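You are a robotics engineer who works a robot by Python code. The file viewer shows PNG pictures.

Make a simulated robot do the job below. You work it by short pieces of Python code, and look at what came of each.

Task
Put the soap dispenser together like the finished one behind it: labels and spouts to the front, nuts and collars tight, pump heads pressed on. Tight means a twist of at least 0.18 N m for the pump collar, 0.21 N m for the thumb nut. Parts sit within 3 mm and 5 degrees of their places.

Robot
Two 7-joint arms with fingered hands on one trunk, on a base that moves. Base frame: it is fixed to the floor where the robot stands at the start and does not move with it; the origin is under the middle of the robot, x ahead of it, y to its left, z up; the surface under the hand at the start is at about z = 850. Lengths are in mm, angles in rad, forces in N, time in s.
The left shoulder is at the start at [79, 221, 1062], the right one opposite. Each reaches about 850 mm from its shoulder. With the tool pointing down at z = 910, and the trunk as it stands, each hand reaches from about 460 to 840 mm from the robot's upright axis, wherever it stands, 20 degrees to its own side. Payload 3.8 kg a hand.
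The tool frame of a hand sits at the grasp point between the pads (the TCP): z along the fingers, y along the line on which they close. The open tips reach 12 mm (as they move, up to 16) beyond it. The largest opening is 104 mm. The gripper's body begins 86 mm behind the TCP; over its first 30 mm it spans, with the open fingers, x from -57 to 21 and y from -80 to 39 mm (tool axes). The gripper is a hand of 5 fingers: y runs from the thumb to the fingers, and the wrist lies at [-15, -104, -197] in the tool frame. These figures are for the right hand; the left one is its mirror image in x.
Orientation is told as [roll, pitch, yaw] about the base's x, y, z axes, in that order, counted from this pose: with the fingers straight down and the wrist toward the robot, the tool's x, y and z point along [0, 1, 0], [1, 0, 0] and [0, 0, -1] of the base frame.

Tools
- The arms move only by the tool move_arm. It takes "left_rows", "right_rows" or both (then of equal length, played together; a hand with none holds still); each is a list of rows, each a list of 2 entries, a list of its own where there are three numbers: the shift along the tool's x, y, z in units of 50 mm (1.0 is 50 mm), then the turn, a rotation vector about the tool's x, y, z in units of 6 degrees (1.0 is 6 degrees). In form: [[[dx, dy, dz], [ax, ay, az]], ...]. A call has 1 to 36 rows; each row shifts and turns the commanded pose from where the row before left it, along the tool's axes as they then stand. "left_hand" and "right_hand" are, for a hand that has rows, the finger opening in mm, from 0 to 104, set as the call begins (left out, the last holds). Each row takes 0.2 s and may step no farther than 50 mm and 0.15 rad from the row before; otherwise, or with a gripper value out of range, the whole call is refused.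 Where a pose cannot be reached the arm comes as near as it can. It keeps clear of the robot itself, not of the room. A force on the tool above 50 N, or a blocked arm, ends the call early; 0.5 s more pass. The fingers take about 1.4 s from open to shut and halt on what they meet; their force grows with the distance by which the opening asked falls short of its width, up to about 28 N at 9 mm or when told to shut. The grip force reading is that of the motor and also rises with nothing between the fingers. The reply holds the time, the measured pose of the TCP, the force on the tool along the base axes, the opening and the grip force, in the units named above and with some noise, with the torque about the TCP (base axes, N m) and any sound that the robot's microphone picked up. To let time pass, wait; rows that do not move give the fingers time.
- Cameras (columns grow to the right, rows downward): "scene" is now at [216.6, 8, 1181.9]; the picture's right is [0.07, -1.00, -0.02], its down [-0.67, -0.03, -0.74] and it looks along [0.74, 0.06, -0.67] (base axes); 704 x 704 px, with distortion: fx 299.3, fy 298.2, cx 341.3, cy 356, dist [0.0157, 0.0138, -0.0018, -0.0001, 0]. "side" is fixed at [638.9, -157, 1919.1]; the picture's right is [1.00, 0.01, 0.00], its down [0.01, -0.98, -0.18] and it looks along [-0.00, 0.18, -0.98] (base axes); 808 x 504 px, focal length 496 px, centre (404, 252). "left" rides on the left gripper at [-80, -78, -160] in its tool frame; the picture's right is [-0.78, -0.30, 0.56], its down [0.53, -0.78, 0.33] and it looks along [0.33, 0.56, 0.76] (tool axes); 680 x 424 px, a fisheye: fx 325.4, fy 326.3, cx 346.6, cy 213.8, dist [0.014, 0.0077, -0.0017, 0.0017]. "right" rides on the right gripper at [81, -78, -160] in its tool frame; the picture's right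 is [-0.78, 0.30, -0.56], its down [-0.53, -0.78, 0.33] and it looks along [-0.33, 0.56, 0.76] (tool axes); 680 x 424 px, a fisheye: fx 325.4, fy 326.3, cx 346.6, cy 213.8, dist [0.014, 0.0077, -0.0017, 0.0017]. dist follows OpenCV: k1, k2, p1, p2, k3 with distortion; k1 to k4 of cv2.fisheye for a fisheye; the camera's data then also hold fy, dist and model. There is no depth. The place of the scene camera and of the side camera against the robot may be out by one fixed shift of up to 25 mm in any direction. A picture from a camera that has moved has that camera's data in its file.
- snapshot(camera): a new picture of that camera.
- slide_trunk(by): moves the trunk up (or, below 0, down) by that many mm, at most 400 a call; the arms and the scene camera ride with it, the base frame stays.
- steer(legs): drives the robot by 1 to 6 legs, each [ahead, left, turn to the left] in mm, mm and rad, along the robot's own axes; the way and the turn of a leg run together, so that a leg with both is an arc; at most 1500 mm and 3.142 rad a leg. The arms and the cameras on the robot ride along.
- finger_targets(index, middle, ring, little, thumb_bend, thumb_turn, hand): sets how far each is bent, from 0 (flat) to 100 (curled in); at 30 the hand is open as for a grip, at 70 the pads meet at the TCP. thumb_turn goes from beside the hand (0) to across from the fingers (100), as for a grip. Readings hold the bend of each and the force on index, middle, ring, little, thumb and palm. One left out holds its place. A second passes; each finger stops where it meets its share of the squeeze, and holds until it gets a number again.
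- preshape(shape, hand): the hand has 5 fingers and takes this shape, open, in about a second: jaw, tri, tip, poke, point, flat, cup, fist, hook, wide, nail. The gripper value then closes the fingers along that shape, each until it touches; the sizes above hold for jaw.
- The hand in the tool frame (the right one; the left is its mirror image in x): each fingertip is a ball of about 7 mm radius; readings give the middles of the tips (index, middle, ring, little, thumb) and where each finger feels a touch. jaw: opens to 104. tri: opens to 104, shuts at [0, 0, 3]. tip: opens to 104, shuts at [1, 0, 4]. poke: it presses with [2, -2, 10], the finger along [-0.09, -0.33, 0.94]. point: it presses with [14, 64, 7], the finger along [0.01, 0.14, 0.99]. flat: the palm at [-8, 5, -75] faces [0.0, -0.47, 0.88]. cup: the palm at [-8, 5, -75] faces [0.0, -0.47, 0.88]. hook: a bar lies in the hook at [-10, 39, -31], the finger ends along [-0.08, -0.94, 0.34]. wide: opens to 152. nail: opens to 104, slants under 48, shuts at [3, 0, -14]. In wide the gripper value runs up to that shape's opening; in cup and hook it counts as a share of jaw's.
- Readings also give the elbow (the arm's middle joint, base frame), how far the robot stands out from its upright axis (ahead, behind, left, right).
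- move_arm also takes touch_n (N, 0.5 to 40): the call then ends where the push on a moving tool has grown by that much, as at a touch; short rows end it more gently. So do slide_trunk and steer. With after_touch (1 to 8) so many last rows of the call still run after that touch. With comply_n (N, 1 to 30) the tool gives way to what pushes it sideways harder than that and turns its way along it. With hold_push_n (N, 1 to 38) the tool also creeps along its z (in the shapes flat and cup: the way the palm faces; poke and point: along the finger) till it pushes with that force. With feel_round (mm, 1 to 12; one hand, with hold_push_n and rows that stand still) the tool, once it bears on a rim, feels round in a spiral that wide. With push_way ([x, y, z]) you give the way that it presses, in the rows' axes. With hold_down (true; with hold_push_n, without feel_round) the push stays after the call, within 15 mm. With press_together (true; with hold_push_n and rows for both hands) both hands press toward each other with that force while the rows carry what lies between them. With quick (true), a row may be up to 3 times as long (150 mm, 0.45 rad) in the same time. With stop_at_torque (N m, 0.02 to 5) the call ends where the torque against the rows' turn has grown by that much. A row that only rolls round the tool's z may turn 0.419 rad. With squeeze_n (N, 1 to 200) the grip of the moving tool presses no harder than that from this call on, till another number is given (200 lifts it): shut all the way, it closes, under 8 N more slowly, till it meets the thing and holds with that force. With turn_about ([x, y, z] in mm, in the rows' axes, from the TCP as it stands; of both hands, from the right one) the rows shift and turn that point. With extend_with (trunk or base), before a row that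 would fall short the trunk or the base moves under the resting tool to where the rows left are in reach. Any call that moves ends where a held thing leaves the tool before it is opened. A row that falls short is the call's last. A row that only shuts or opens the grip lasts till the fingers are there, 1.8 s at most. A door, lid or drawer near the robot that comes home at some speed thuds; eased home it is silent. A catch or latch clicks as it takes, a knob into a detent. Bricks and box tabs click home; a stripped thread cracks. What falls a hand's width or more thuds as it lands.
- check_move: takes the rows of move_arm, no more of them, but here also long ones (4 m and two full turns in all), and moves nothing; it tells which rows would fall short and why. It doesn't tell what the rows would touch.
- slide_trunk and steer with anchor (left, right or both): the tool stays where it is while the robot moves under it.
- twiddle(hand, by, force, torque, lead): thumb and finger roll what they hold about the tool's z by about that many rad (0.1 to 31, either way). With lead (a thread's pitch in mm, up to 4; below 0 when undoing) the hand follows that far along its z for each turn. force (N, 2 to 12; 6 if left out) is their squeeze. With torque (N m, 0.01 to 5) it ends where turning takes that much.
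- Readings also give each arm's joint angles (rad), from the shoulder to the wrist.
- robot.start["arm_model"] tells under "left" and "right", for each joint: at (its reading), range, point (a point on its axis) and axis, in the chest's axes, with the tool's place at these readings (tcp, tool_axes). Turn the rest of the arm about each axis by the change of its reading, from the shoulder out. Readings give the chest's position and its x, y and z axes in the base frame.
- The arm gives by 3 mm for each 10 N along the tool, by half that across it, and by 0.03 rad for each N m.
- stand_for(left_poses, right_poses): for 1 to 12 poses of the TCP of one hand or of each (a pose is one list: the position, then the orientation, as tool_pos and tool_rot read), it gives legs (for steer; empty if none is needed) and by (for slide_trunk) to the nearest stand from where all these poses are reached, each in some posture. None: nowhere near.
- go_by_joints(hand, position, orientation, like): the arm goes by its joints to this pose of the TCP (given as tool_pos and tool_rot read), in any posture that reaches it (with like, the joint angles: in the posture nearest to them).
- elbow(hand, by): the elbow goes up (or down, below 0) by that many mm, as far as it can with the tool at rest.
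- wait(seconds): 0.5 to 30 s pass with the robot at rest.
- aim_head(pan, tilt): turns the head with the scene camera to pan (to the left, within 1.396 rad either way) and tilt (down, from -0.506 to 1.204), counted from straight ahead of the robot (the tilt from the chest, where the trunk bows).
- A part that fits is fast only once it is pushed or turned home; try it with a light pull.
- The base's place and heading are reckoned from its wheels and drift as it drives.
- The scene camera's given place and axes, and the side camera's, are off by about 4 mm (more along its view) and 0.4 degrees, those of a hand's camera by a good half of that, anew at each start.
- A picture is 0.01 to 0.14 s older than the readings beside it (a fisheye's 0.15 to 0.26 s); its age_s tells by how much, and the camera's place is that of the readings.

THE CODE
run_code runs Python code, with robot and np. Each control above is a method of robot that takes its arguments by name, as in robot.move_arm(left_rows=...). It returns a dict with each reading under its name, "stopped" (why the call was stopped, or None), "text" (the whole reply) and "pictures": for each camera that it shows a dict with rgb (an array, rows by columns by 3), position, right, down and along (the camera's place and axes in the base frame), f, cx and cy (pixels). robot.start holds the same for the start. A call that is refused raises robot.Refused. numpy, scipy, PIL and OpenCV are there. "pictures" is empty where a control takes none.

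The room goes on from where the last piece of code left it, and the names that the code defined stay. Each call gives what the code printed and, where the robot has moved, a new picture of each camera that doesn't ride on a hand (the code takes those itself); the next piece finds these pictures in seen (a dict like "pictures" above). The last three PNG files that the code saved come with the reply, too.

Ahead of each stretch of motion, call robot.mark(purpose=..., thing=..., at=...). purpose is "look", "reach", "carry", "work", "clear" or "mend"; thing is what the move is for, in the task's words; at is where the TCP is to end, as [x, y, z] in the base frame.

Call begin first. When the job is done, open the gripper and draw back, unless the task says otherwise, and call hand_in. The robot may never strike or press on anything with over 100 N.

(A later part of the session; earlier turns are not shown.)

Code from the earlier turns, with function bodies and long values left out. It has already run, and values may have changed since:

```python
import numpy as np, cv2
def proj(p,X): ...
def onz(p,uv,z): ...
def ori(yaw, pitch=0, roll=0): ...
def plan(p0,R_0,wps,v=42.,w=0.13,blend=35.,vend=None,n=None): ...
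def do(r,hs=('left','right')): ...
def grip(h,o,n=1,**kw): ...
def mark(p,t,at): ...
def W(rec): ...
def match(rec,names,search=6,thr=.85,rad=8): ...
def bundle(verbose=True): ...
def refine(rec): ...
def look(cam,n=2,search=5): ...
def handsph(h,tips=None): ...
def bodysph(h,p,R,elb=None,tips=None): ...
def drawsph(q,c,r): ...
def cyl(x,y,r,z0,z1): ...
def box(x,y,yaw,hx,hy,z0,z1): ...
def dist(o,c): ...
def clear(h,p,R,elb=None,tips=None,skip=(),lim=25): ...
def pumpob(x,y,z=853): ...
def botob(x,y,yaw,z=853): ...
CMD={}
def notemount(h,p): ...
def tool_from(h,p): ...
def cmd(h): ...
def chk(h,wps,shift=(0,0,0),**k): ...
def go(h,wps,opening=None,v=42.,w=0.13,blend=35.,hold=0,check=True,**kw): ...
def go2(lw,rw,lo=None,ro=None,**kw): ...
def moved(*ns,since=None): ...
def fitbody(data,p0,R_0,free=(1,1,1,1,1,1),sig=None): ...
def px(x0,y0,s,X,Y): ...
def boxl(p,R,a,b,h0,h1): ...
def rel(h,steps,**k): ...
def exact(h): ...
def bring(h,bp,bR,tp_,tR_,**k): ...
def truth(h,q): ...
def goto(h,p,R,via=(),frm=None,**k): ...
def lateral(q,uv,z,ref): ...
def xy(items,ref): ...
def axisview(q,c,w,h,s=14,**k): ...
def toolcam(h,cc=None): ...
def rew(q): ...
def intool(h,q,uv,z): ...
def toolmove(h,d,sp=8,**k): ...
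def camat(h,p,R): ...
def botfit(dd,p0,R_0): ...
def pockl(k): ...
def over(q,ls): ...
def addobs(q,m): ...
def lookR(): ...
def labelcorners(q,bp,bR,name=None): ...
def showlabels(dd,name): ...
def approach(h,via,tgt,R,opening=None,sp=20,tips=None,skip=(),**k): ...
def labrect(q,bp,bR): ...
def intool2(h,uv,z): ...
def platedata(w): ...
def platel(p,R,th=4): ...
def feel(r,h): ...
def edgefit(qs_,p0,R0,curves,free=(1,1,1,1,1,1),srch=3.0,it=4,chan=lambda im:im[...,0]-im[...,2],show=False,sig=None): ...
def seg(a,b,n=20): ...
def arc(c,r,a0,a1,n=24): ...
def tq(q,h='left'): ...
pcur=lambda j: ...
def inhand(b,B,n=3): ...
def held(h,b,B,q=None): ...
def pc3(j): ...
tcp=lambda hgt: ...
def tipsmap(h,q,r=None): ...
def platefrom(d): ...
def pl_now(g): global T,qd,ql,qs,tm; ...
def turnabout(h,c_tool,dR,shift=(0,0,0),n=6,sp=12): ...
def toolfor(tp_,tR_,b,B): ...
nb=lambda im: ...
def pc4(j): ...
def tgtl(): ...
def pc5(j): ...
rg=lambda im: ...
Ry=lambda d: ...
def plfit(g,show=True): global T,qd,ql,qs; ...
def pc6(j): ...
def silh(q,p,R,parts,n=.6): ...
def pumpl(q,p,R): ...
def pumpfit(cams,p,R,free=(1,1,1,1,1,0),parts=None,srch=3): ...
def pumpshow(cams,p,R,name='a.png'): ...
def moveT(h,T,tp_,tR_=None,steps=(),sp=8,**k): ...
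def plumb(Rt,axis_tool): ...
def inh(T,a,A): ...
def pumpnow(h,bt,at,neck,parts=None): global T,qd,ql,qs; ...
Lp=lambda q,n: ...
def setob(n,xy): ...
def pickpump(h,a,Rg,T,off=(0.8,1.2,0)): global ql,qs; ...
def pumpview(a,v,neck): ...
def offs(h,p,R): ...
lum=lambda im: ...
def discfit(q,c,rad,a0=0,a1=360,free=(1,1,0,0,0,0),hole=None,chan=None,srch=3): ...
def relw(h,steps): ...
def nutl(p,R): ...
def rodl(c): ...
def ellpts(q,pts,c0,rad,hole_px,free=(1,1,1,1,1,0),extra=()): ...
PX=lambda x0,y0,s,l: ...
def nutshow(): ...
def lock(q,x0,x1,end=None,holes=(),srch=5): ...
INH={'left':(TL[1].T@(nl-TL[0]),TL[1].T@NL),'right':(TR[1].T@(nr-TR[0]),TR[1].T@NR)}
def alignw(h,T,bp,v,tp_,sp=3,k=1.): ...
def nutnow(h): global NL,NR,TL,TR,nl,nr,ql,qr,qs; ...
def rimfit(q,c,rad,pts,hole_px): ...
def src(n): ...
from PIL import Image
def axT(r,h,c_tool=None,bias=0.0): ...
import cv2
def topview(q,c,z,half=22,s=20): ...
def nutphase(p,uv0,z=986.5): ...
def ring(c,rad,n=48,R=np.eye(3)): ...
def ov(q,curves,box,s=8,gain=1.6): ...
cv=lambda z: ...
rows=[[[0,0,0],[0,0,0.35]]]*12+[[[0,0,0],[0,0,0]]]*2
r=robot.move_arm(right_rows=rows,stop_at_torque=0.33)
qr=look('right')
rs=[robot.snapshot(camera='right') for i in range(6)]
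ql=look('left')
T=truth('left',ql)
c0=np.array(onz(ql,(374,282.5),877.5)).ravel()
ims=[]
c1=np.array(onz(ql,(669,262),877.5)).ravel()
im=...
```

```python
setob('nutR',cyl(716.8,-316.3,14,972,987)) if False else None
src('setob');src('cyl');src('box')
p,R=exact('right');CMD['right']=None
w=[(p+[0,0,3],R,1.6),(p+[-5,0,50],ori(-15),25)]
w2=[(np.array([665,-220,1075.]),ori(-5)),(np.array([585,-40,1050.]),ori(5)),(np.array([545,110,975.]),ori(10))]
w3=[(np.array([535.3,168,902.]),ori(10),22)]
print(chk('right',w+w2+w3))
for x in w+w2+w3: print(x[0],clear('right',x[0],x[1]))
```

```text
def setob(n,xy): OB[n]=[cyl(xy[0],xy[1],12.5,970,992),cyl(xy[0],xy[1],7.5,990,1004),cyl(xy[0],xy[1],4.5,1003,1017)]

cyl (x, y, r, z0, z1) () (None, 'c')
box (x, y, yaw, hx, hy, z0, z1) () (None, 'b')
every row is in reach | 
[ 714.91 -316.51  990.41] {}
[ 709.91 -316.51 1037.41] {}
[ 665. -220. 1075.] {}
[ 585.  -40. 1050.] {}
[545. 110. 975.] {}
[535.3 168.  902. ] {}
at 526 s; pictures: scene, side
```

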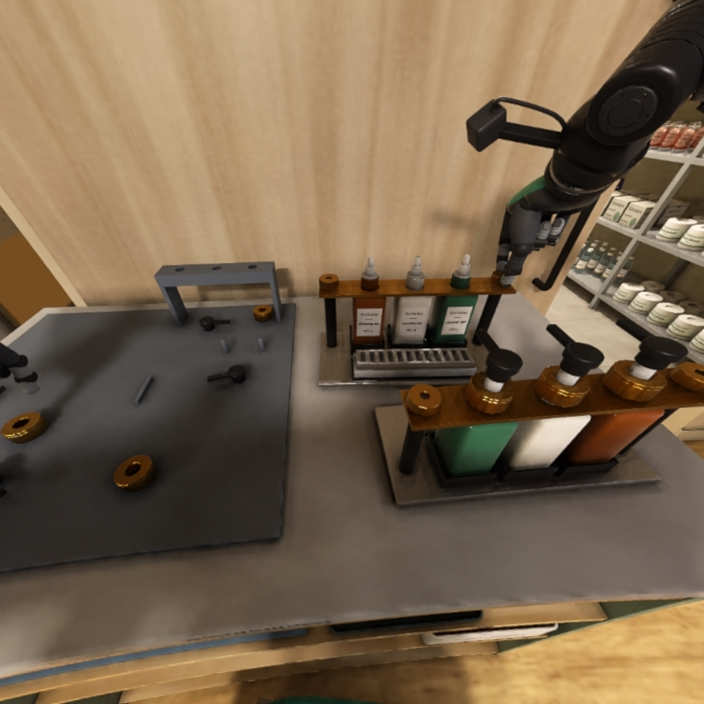

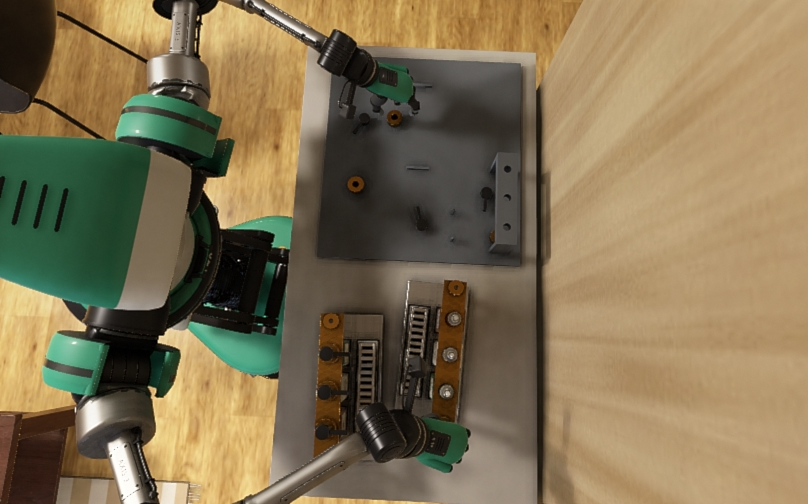

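```python
mark('clear','thumb nut',[710,-316,1037])
r=go('right',w,opening=54)
mark('reach','pump collar',[535.3,168,875])
r=goto('right',[540,140,960],ori(10),via=[(w2[0][0],w2[0][1]),(w2[1][0],w2[1][1])])
p,R=exact('right');print(clear('right',p,R,r['right_elbow'],lim=80))
```

```text
t 528.6 stopped: None
right [710.1, -319.1, 1036.1] [  0.1   0.  -15.5] F [-0.5, 0.2, -0.9] T [0.01, 0.0, 0.01] open 53.3 grip 0.0 [0.0, 0.0, 0.0, 0.0, 0.1, 0.0]
right joints allow a turn about the tool's z of: [1.745, -0.524]
exact [ 710.03 -318.42 1036.12] [  0.14   0.01 -15.42] elbow [307.3, -443.7, 1208.5]
t 531.8 stopped: None
right [543.7, 143.2, 963.4] [0.1 0.4 9.7] F [0.0, 0.4, 0.1] T [0.0, 0.01, -0.02] open 53.3 grip 0.1 [0.0, 0.1, 0.0, 0.0, 0.0, 0.1]
right joints allow a turn about the tool's z of: [0.698, -1.047]
exact [543.82 143.45 963.69] [0.11 0.37 9.71] elbow [405.5, -208.4, 1223.8]
{}
at 532 s; pictures: scene, side
```

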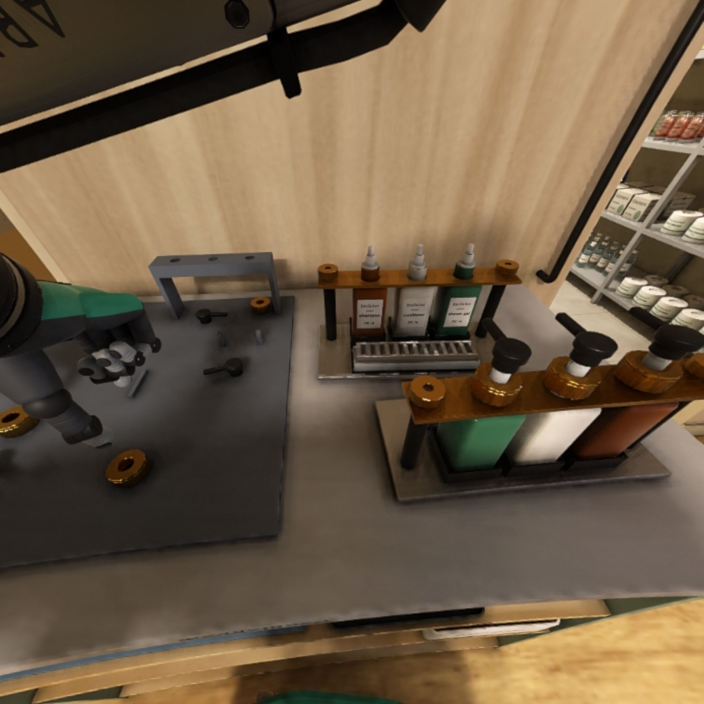

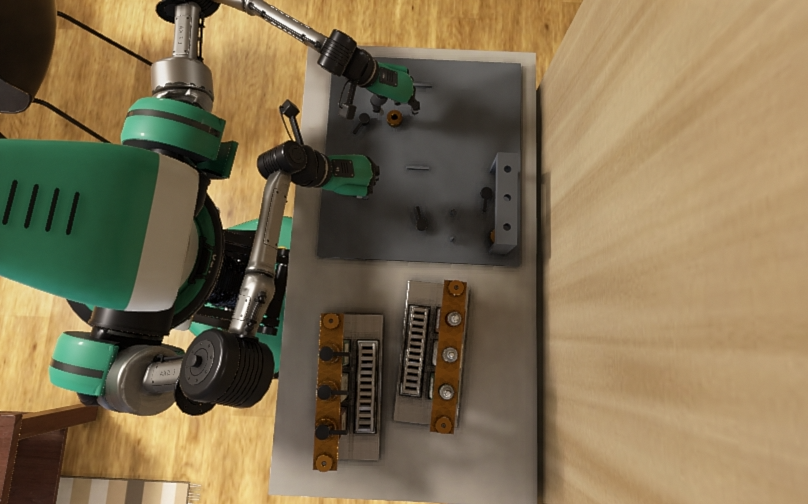

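```python
qrA=look('right')
r=goto('right',[535.3,168,897],ori(10),sp=25)
qr=look('right');T=truth('right',qr);print('TCP',T[0])
Image.fromarray(np.vstack([qrA['rgb'],qr['rgb']])).resize((1360,1696),Image.LANCZOS).save('h.png')
def colfit(q,c,z=None,free=(1,1,0,0,0,0)):
    c=np.array(c,float)
    return discfit(q,c,17.7,10,170,hole=7.7,free=free,srch=4)
c=colfit(qr,(535.3,168,877.5));print('collar - TCP',c-T[0])
ql=look('left');TL=truth('left',ql);cl=colfit(ql,(617,325.3,877.5));print('left collar - TCP',cl-TL[0])
def boxat(q,c,h=50):
    u=proj(q,c)[0];return (int(max(0,u[0]-h)),int(max(0,u[1]-h)),int(max(0,u[0]-h))+2*h,int(max(0,u[1]-h))+2*h)
Image.fromarray(np.hstack([ov(ql,[ring(cl,18),ring(cl,7.7)],boxat(ql,cl),7),ov(qr,[ring(c,18),ring(c,7.7)],boxat(qr,c),7)])).save('a.png')
```

```text
right 228 5 marks, px 0.53 nz [ 0.34 -1.11 -0.88] [-0.16  0.05  0.21]
t 533.4 stopped: None
right [535.1, 168.3, 897.7] [ 0.1  0.1 10.2] F [0.8, 0.5, -0.1] T [0.05, 0.02, -0.02] open 53.3 grip 0.0 [0.0, 0.0, 0.0, 0.0, 0.0, 0.0]
right joints allow a turn about the tool's z of: [0.524, -1.047]
exact [535.41 168.41 897.8 ] [ 0.    0.08 10.27] elbow [441.3, -187.7, 1141.2]
right 229 2 marks, px 0.92 nz [-0.04  0.59 -0.87] [-0.03  0.04  0.09]
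TCP [535.66 169.16 896.99]
edgefit [535.95 167.74 877.5 ] [0. 0. 0.] n 54 med px 0.12
collar - TCP [  0.3   -1.43 -19.49]
left 230 1 marks, px -1.00 nz [0. 0. 0.] [0. 0. 0.]
edgefit [616.58 323.73 877.5 ] [0. 0. 0.] n 52 med px 0.2
left collar - TCP [ -5.63  -1.18 -21.83]
at 533 s; pictures: scene, side, h.png, a.png
```

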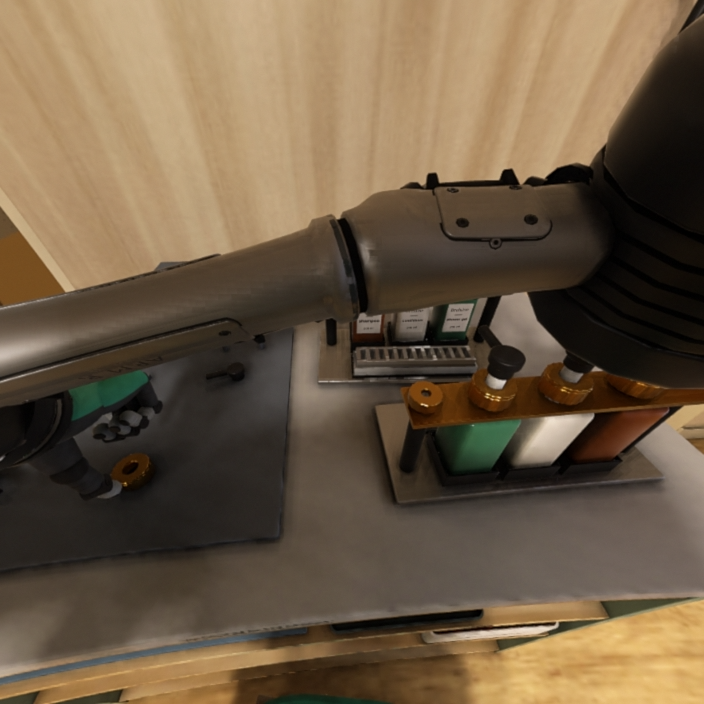

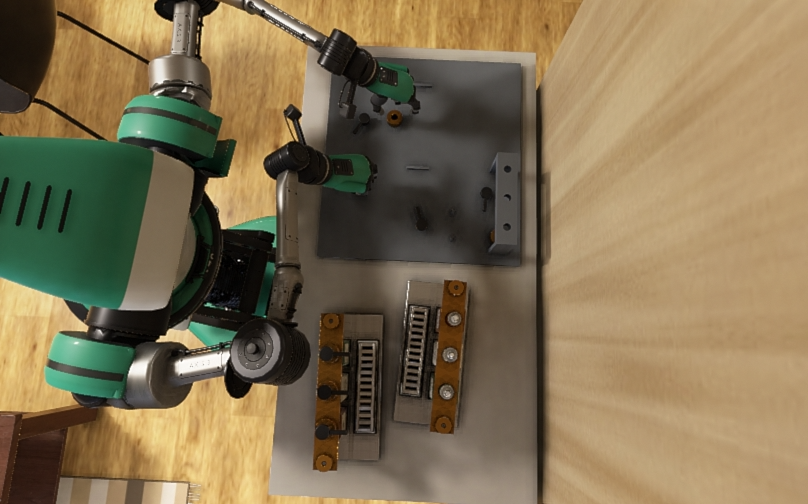

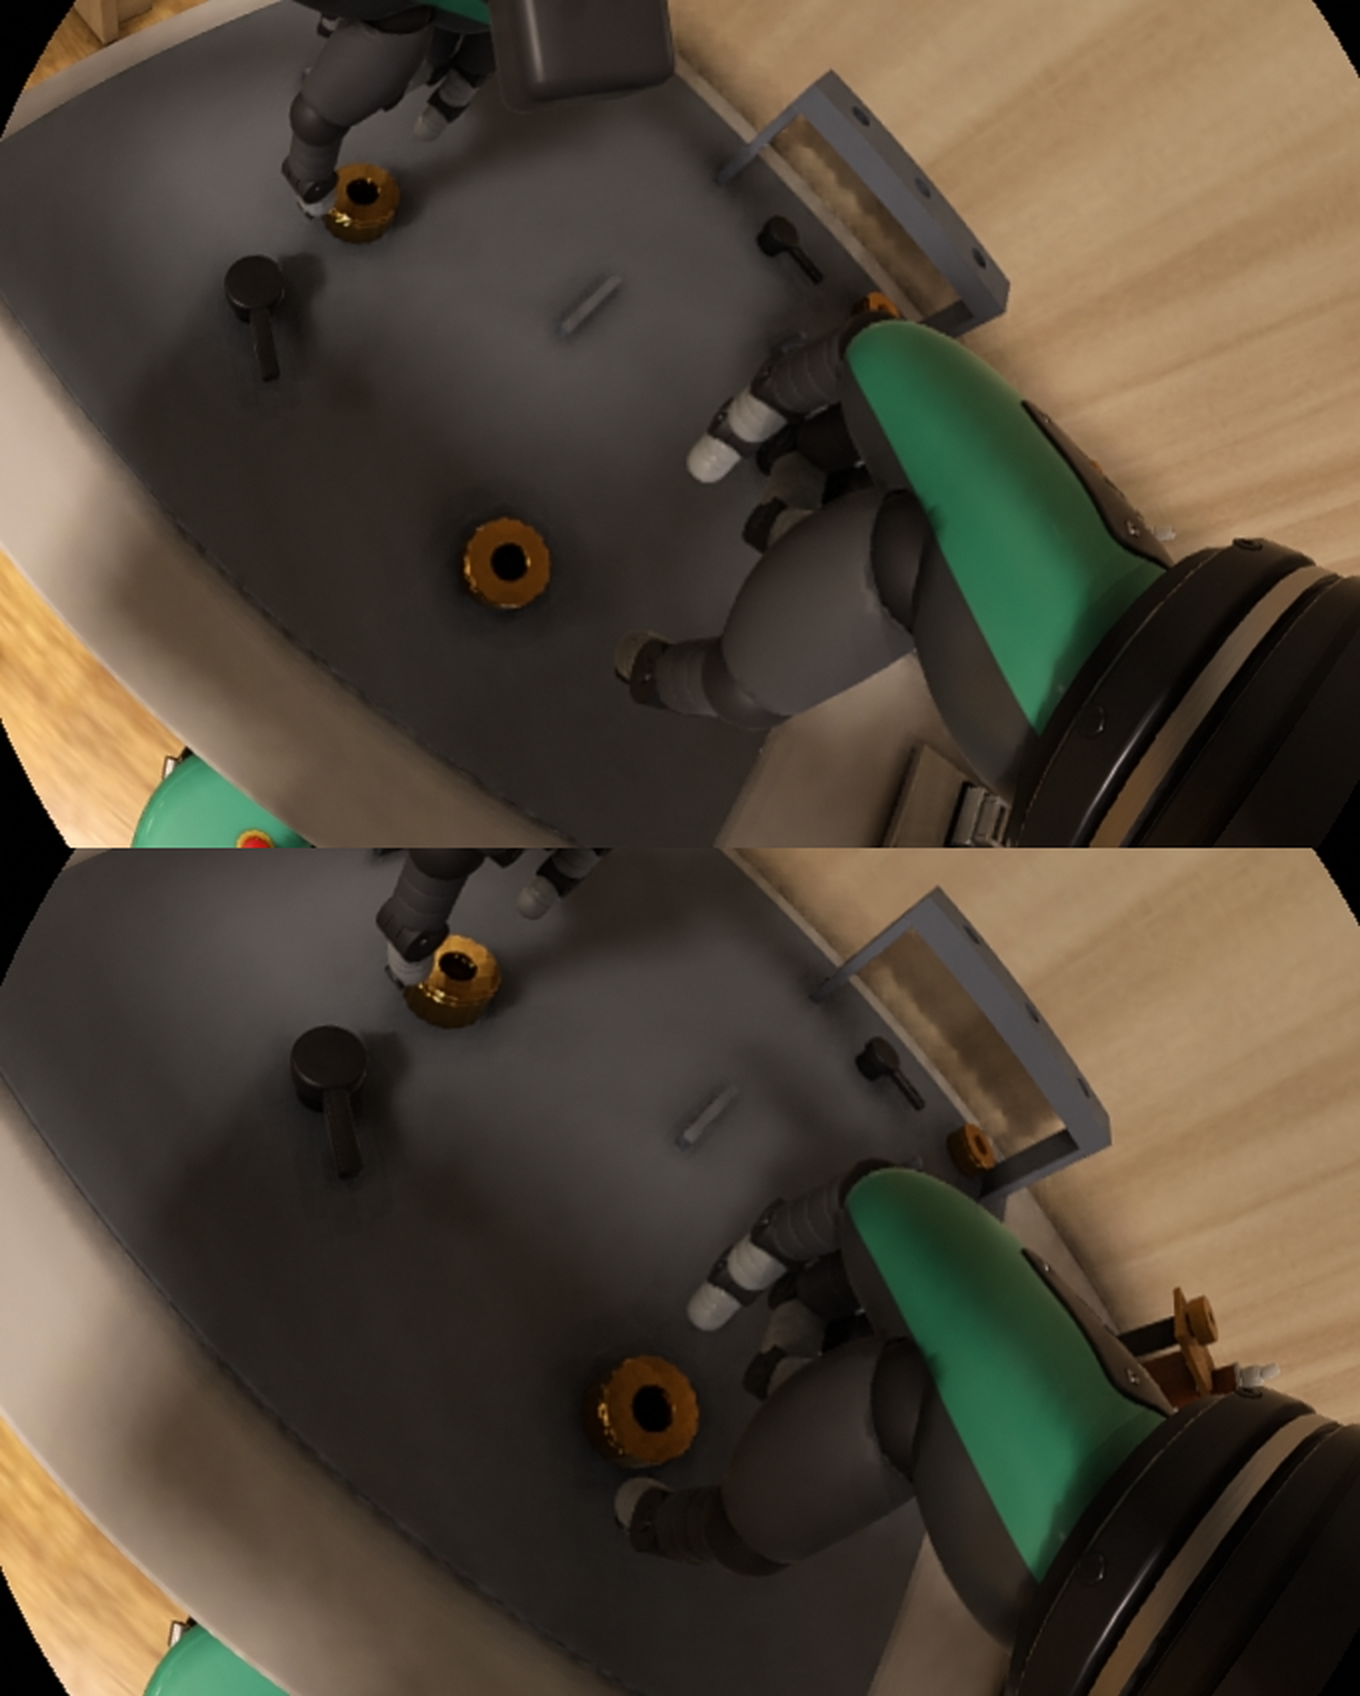

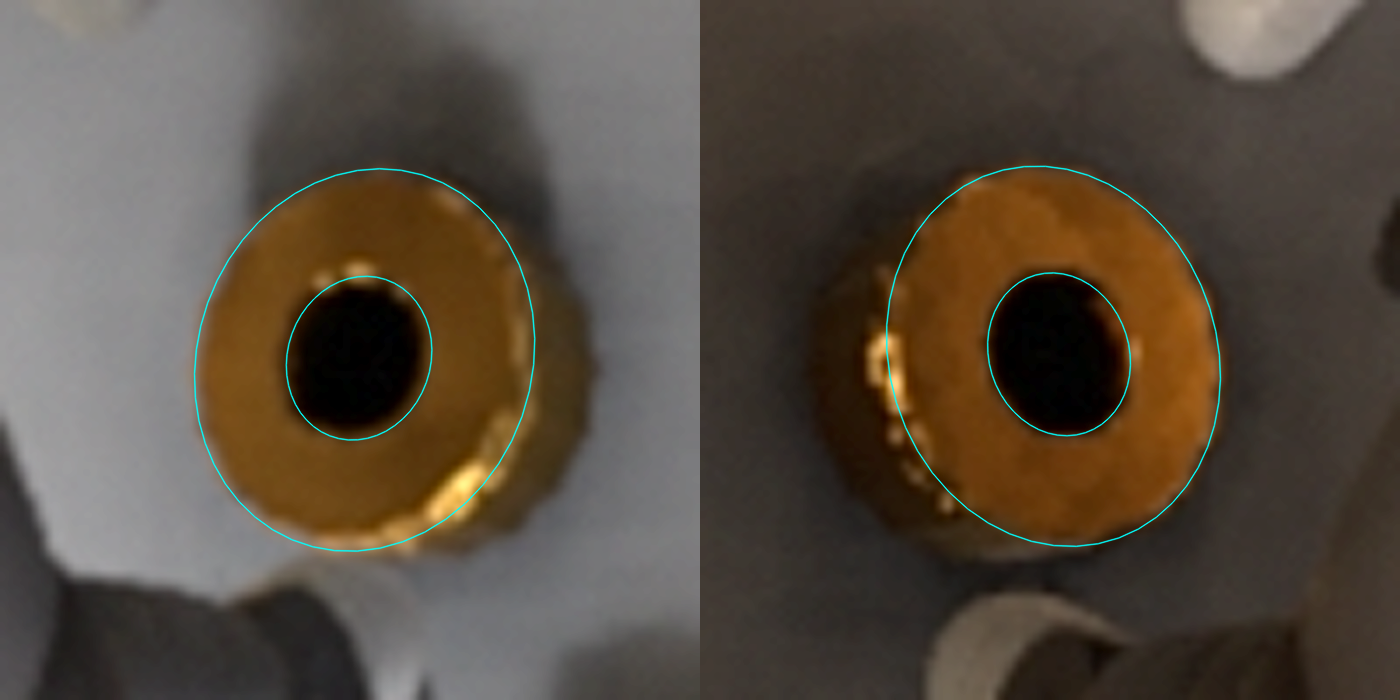

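```python
mark('reach','pump collar',[535.9,167.7,875.5])
r=go2(relw('left',[((-5,-1,-8),0,8),((-5.6,-1.0,-24),0,8)]),relw('right',[((0.3,-1.4,-8),0,8),((0.3,-1.4,-21.7),0,8)]),lo=46,ro=46)
ql=look('left');TL=truth('left',ql);cl=colfit(ql,cl);print('left collar - TCP',cl-TL[0])
qr=look('right');T=truth('right',qr);c=colfit(qr,c);print('collar - TCP',c-T[0])
Image.fromarray(np.hstack([ov(ql,[ring(cl,18),ring(cl,7.7)],boxat(ql,cl),7),ov(qr,[ring(c,18),ring(c,7.7)],boxat(qr,c),7)])).save('a.png')
```

```text
t 534.8 stopped: None
left [614.7, 324.5, 874.0] [-0.4 -0.2  0.1] F [0.0, -0.9, 0.1] T [-0.04, -0.02, -0.01] open 42.8 grip 0.1 [0.0, 0.0, 0.0, 0.0, 0.0, 0.0]
right [536.1, 167.8, 874.2] [-0.1  0.  10.2] F [-1.2, 0.3, 0.2] T [0.01, -0.06, 0.02] open 45.4 grip 0.1 [0.0, 0.0, 0.1, 0.1, 0.0, 0.1]
left joints allow a turn about the tool's z of: [3.491, -1.396] | right joints allow a turn about the tool's z of: [0.524, -1.047]
exact [614.43 323.88 874.36] [-0.43 -0.14  0.09] elbow [219.4, 497.1, 1074.5]
exact [536.22 167.84 874.74] [-0.03  0.02 10.26] elbow [453.8, -191.0, 1099.8]
left 231 1 marks, px -1.00 nz [0. 0. 0.] [0. 0. 0.]
edgefit [615.79 324.83 877.5 ] [0. 0. 0.] n 52 med px 0.24
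left collar - TCP [1.62 1.57 2.78]
right 232 2 marks, px 1.19 nz [2.44 1.21 1.17] [ 0.01 -0.07  0.07]
edgefit [536.03 169.15 877.5 ] [0. 0. 0.] n 54 med px 0.21
collar - TCP [-3.04 -0.08  0.95]
at 535 s; pictures: scene, side, a.png
```

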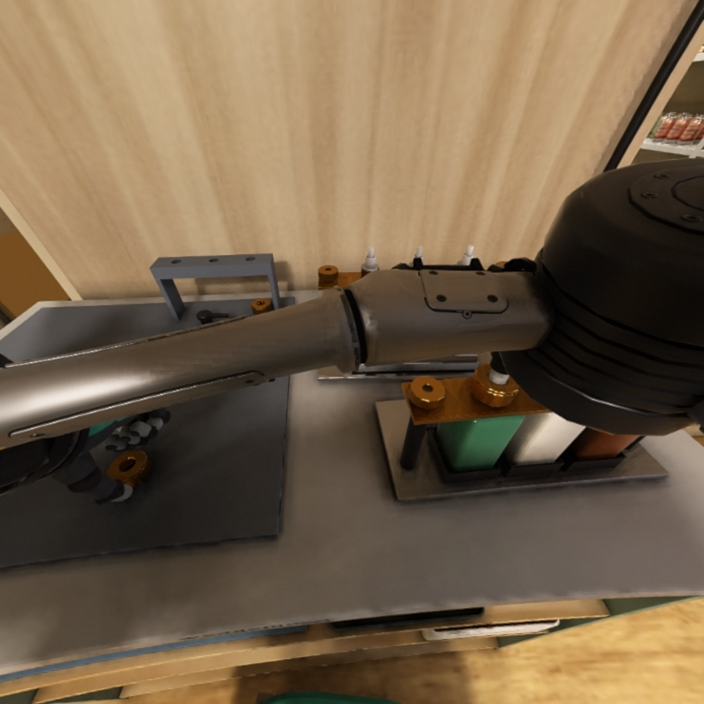

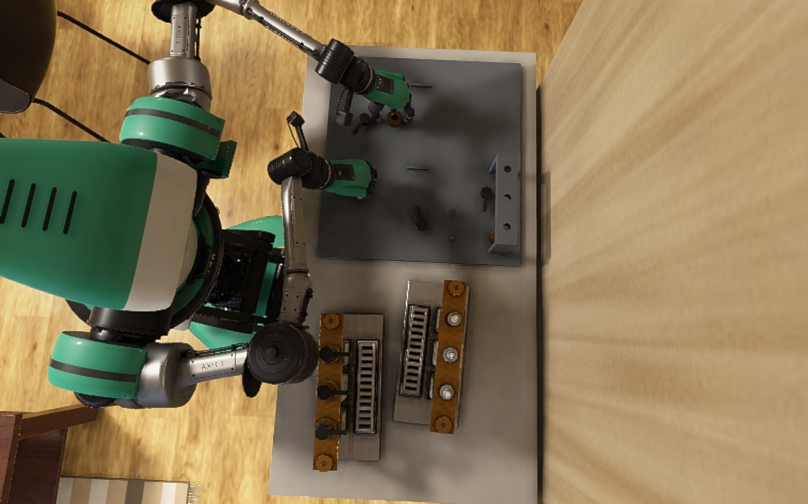

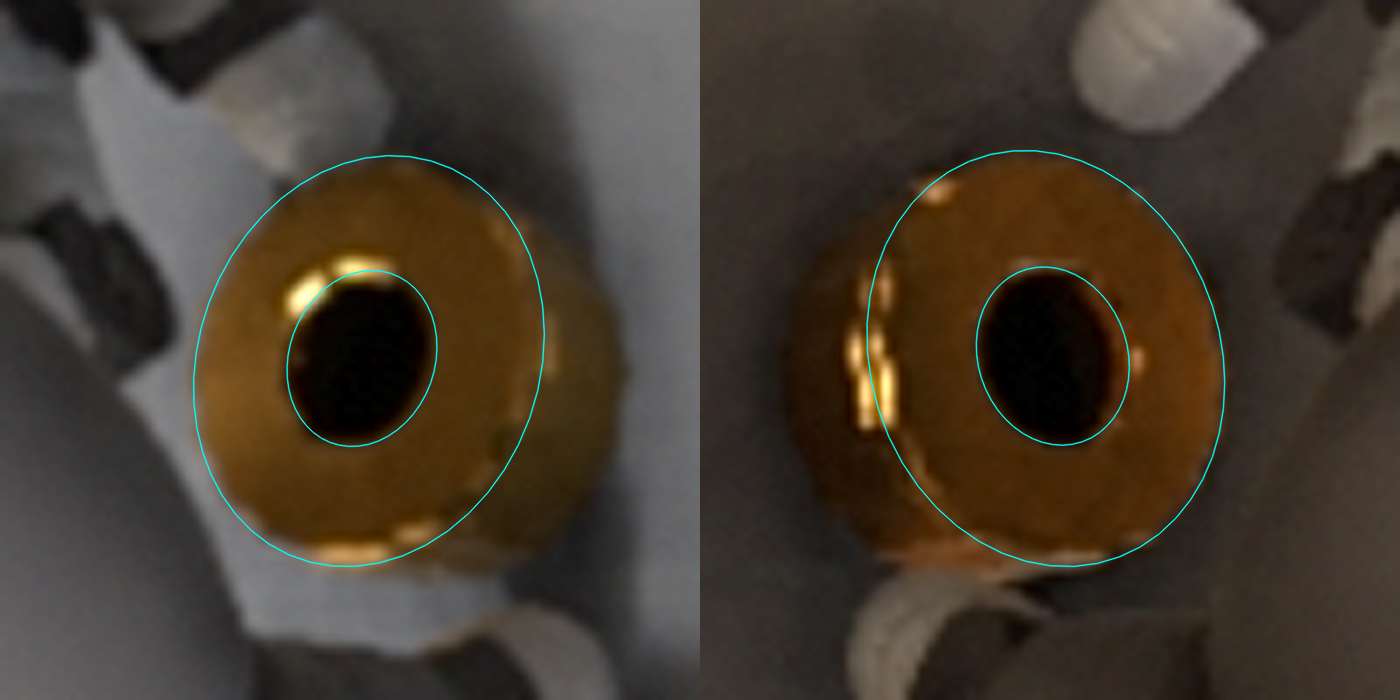

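```python
r=go2(relw('left',[((1.0,1.0,0),0,2)]),relw('right',[((-1.2,0,0),0,2)]),lo=0,ro=0,squeeze_n=7)
r=robot.move_arm(left_rows=[[[0,0,0],[0,0,0]]]*2,right_rows=[[[0,0,0],[0,0,0]]]*2);do(r);feel(r,'left');feel(r,'right')
```

```text
t 536.6 stopped: None
left [616.7, 326.0, 876.6] [-0.4 -0.2  0.1] F [-0.1, -0.3, -0.7] T [-0.02, 0.02, 0.0] open 27.4 grip 7.0 [6.7, 0.0, 0.1, 0.0, 6.6, 0.0]
right [534.2, 167.5, 874.7] [-0.1  0.  10.2] F [0.2, 0.3, -0.3] T [0.02, -0.03, 0.0] open 31.4 grip 7.4 [6.1, 0.1, 0.1, 0.0, 5.7, 0.0]
left joints allow a turn about the tool's z of: [3.491, -1.396] | right joints allow a turn about the tool's z of: [0.524, -1.047]
exact [617.56 325.01 876.41] [-0.43 -0.18  0.08] elbow [218.4, 499.2, 1077.4]
exact [534.58 167.21 874.59] [-0.07 -0.   10.28] elbow [453.0, -192.6, 1097.2]
t 537.2 stopped: None
left [616.5, 326.0, 876.6] [-0.4 -0.2  0.1] F [-0.1, 0.2, -0.3] T [-0.02, 0.01, -0.02] open 27.3 grip 7.2 [6.7, 0.0, 0.0, 0.1, 6.6, 0.1]
right [534.0, 167.6, 874.7] [-0.1  0.  10.2] F [0.6, -0.3, 1.1] T [-0.01, -0.01, 0.0] open 31.2 grip 7.1 [6.3, 0.1, 0.0, 0.0, 6.0, 0.0]
left joints allow a turn about the tool's z of: [3.491, -1.396] | right joints allow a turn about the tool's z of: [0.524, -1.047]
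[0.4, 22.0, 4.1] [9.3, -3.1, -57.6] [0.0, -23.8, 3.0] ['left_touch: [[0.7, 17.5, 3.9], -, -, -, [-1.4, -17.1, 2.1]]']
[0.2, 22.3, 3.6] [-8.3, -2.9, -58.1] [-0.5, -22.4, 3.2] ['right_touch: [[-0.7, 17.7, 3.9], -, -, -, [-1.5, -17.0, 2.6]]']
at 537 s; pictures: scene, side
```

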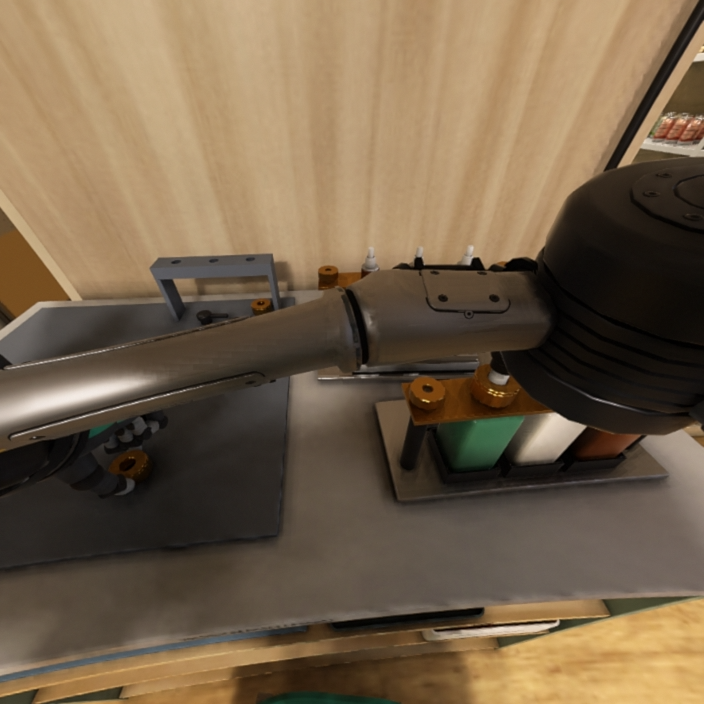

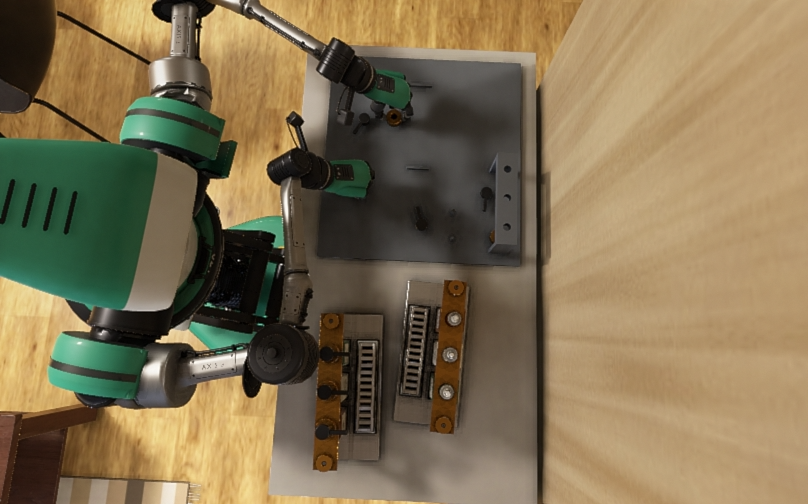

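```python
for h,c_ in (('left',cl),('right',c)):
    q=look(h);T=truth(h,q);dz=exact(h)[0][2]-T[0][2]
    cc=colfit(q,c_+[0,0,0]*np.array(1.));INH[h]=(T[1].T@(cc-T[0]),T[1].T.copy());print(h,INH[h][0],'dz',dz)
moved('col1','col2')
pl,Rl=exact('left');pr,Rr=exact('right')
def ow(h,lst):
    pc,Rc=cmd(h);pe,Re=exact(h);return [(np.array(x[0],float)+pc-pe,(Rc@Re.T)@x[1])+tuple(x[2:]) for x in lst]
rw=ow('right',[(pr+[0,0,15],Rr,10),(pr+[5,-15,110],Rr),((590,-20,1060),ori(8)),((700,-225,1068),ori(2)),((722.6,-257.85,1046),ori(0),20)])
lw=ow('left',[(pl+[0,0,15],Rl,6),(pl+[5,0,70],Rl,14),((670,230,1000),ori(-8)),((712,20,1052),ori(-20))])
print(chk('right',rw),chk('left',lw))
```

```text
left 233 1 marks, px -1.00 nz [0. 0. 0.] [0. 0. 0.]
edgefit [618.13 326.37 877.5 ] [0. 0. 0.] n 54 med px 0.26
left [ 2.23 -0.1  -1.28] dz 0.18020081383428987
right 234 2 marks, px 0.19 nz [2.   0.18 0.23] [0.02 0.   0.02]
edgefit [536.73 168.02 877.5 ] [0. 0. 0.] n 54 med px 0.21
right [ 0.7   0.1  -2.83] dz -0.08669213798145847
every row is in reach |  every row is in reach |
at 537 s; pictures: scene, side
```

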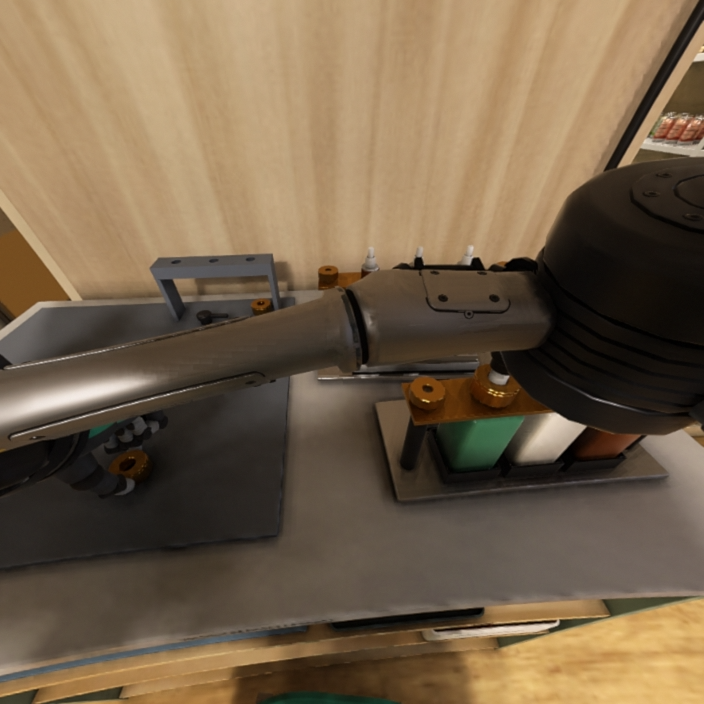

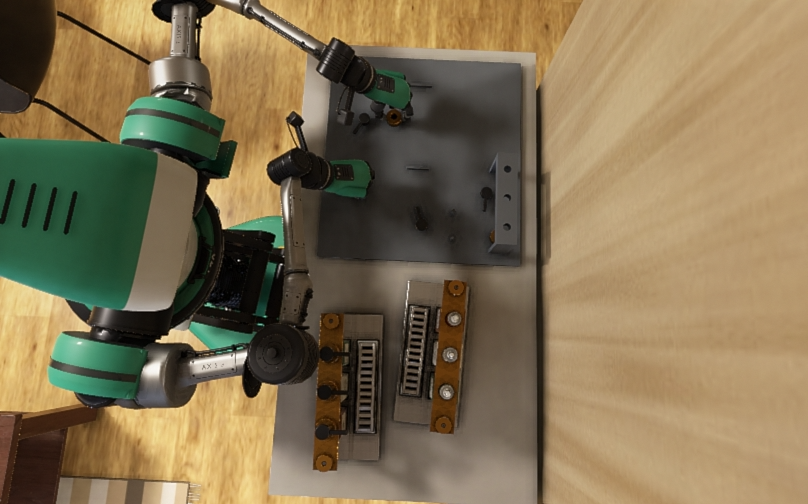

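```python
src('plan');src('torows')
def pairgap(lw,rw):
    a=cmd('left');b=cmd('right')
    n=max(len(plan(a[0],a[1],lw)),len(plan(b[0],b[1],rw)))
    A=plan(a[0],a[1],lw,n=n);B=plan(b[0],b[1],rw,n=n)
    SL=np.array(handsph('left'));SR=np.array(handsph('right'));o=[]
    for (p1,R1),(p2,R2) in zip(A,B):
        X=SL[:,:3]@R1.T+p1;Y=SR[:,:3]@R2.T+p2
        o.append(int((np.linalg.norm(X[:,None]-Y[None],axis=2)-SL[:,3][:,None]-SR[:,3][None]).min()))
    return o
try: print(pairgap(lw,rw))
except Exception as e: print('err',repr(e)); print(handsph('left')[:3] if True else 0)
```

```text
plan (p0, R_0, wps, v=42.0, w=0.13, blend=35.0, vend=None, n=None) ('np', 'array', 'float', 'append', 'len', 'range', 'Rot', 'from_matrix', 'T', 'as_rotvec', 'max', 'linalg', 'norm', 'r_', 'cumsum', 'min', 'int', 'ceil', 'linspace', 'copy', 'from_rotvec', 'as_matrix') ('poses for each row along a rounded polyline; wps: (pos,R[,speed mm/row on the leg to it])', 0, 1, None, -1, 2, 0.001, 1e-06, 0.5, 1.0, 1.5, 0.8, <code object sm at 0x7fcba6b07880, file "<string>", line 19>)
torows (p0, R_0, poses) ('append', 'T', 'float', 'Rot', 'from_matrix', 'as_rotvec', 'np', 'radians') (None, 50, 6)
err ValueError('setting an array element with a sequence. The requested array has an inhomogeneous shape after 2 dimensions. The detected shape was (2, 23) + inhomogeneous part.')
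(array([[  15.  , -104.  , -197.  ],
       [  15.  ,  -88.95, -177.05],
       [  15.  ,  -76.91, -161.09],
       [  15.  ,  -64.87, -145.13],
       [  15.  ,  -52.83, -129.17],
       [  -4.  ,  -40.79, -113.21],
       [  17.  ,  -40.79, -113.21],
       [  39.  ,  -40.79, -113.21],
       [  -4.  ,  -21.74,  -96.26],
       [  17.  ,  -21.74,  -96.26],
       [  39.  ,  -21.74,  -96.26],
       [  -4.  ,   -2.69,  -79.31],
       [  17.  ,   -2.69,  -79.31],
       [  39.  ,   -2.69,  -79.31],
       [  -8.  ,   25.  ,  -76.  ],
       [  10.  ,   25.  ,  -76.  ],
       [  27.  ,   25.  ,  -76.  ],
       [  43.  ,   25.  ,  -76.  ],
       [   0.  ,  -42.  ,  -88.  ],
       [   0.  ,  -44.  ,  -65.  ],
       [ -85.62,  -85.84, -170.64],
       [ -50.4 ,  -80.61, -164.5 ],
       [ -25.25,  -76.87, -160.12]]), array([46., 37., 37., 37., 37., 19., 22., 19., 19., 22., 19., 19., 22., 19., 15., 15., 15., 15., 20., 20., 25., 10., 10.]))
at 537 s; pictures: none, as the robot has not moved
```

```python
def gap(p1,R1,p2,R2):
    (SL,rl_),(SR,rr_)=handsph('left'),handsph('right')
    X=SL@R1.T+p1;Y=SR@R2.T+p2
    return int((np.linalg.norm(X[:,None]-Y[None],axis=2)-rl_[:,None]-rr_[None]).min())
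def pairgap(lw,rw):
    a=cmd('left');b=cmd('right')
    n=max(len(plan(a[0],a[1],lw)),len(plan(b[0],b[1],rw)))
    A=plan(a[0],a[1],lw,n=n);B=plan(b[0],b[1],rw,n=n)
    return [gap(*x,*y) for x,y in zip(A,B)]
g=pairgap(lw,rw);print(g)
if min(g)>20:
    mark('carry','pump collar',[722.6,-257.85,995])
    r=go2(lw,rw)
    ql=look('left');qr=look('right')
    Image.fromarray(np.vstack([ql['rgb'],qr['rgb']])).resize((1360,1696),Image.LANCZOS).save('h.png')
```

```text
[50, 50, 51, 46, 62, 89, 108, 130, 141, 143, 141, 140, 138, 139, 134, 118, 103, 99]
t 541.8 stopped: None
left [709.0, 20.7, 1049.7] [  0.3  -0.1 -19.9] F [-0.4, -0.7, -0.1] T [0.0, 0.03, -0.05] open 28.8 grip 7.4 [6.8, 0.0, 0.0, 0.0, 6.8, 0.1]
right [721.0, -261.3, 1043.8] [ 0.1 -0.2  0. ] F [-0.1, 0.7, -0.7] T [-0.02, 0.02, 0.0] open 31.1 grip 7.3 [6.0, 0.1, 0.0, 0.1, 6.0, 0.0]
left joints allow a turn about the tool's z of: [2.094, -2.094] | right joints allow a turn about the tool's z of: [1.92, -0.349]
exact [ 708.6    20.09 1049.22] [  0.37  -0.1  -19.86] elbow [492.0, 340.4, 1103.7]
exact [ 720.63 -261.04 1043.86] [ 0.1  -0.17 -0.05] elbow [351.2, -445.3, 1132.8]
left 235 5 marks, px 2.11 nz [-0.34 -0.92  1.77] [-0.05 -0.03  0.01]
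right 236 8 marks, px 0.58 nz [ 0.77  0.03 -0.99] [-0.    0.02  0.22]
at 542 s; pictures: scene, side, h.png
```

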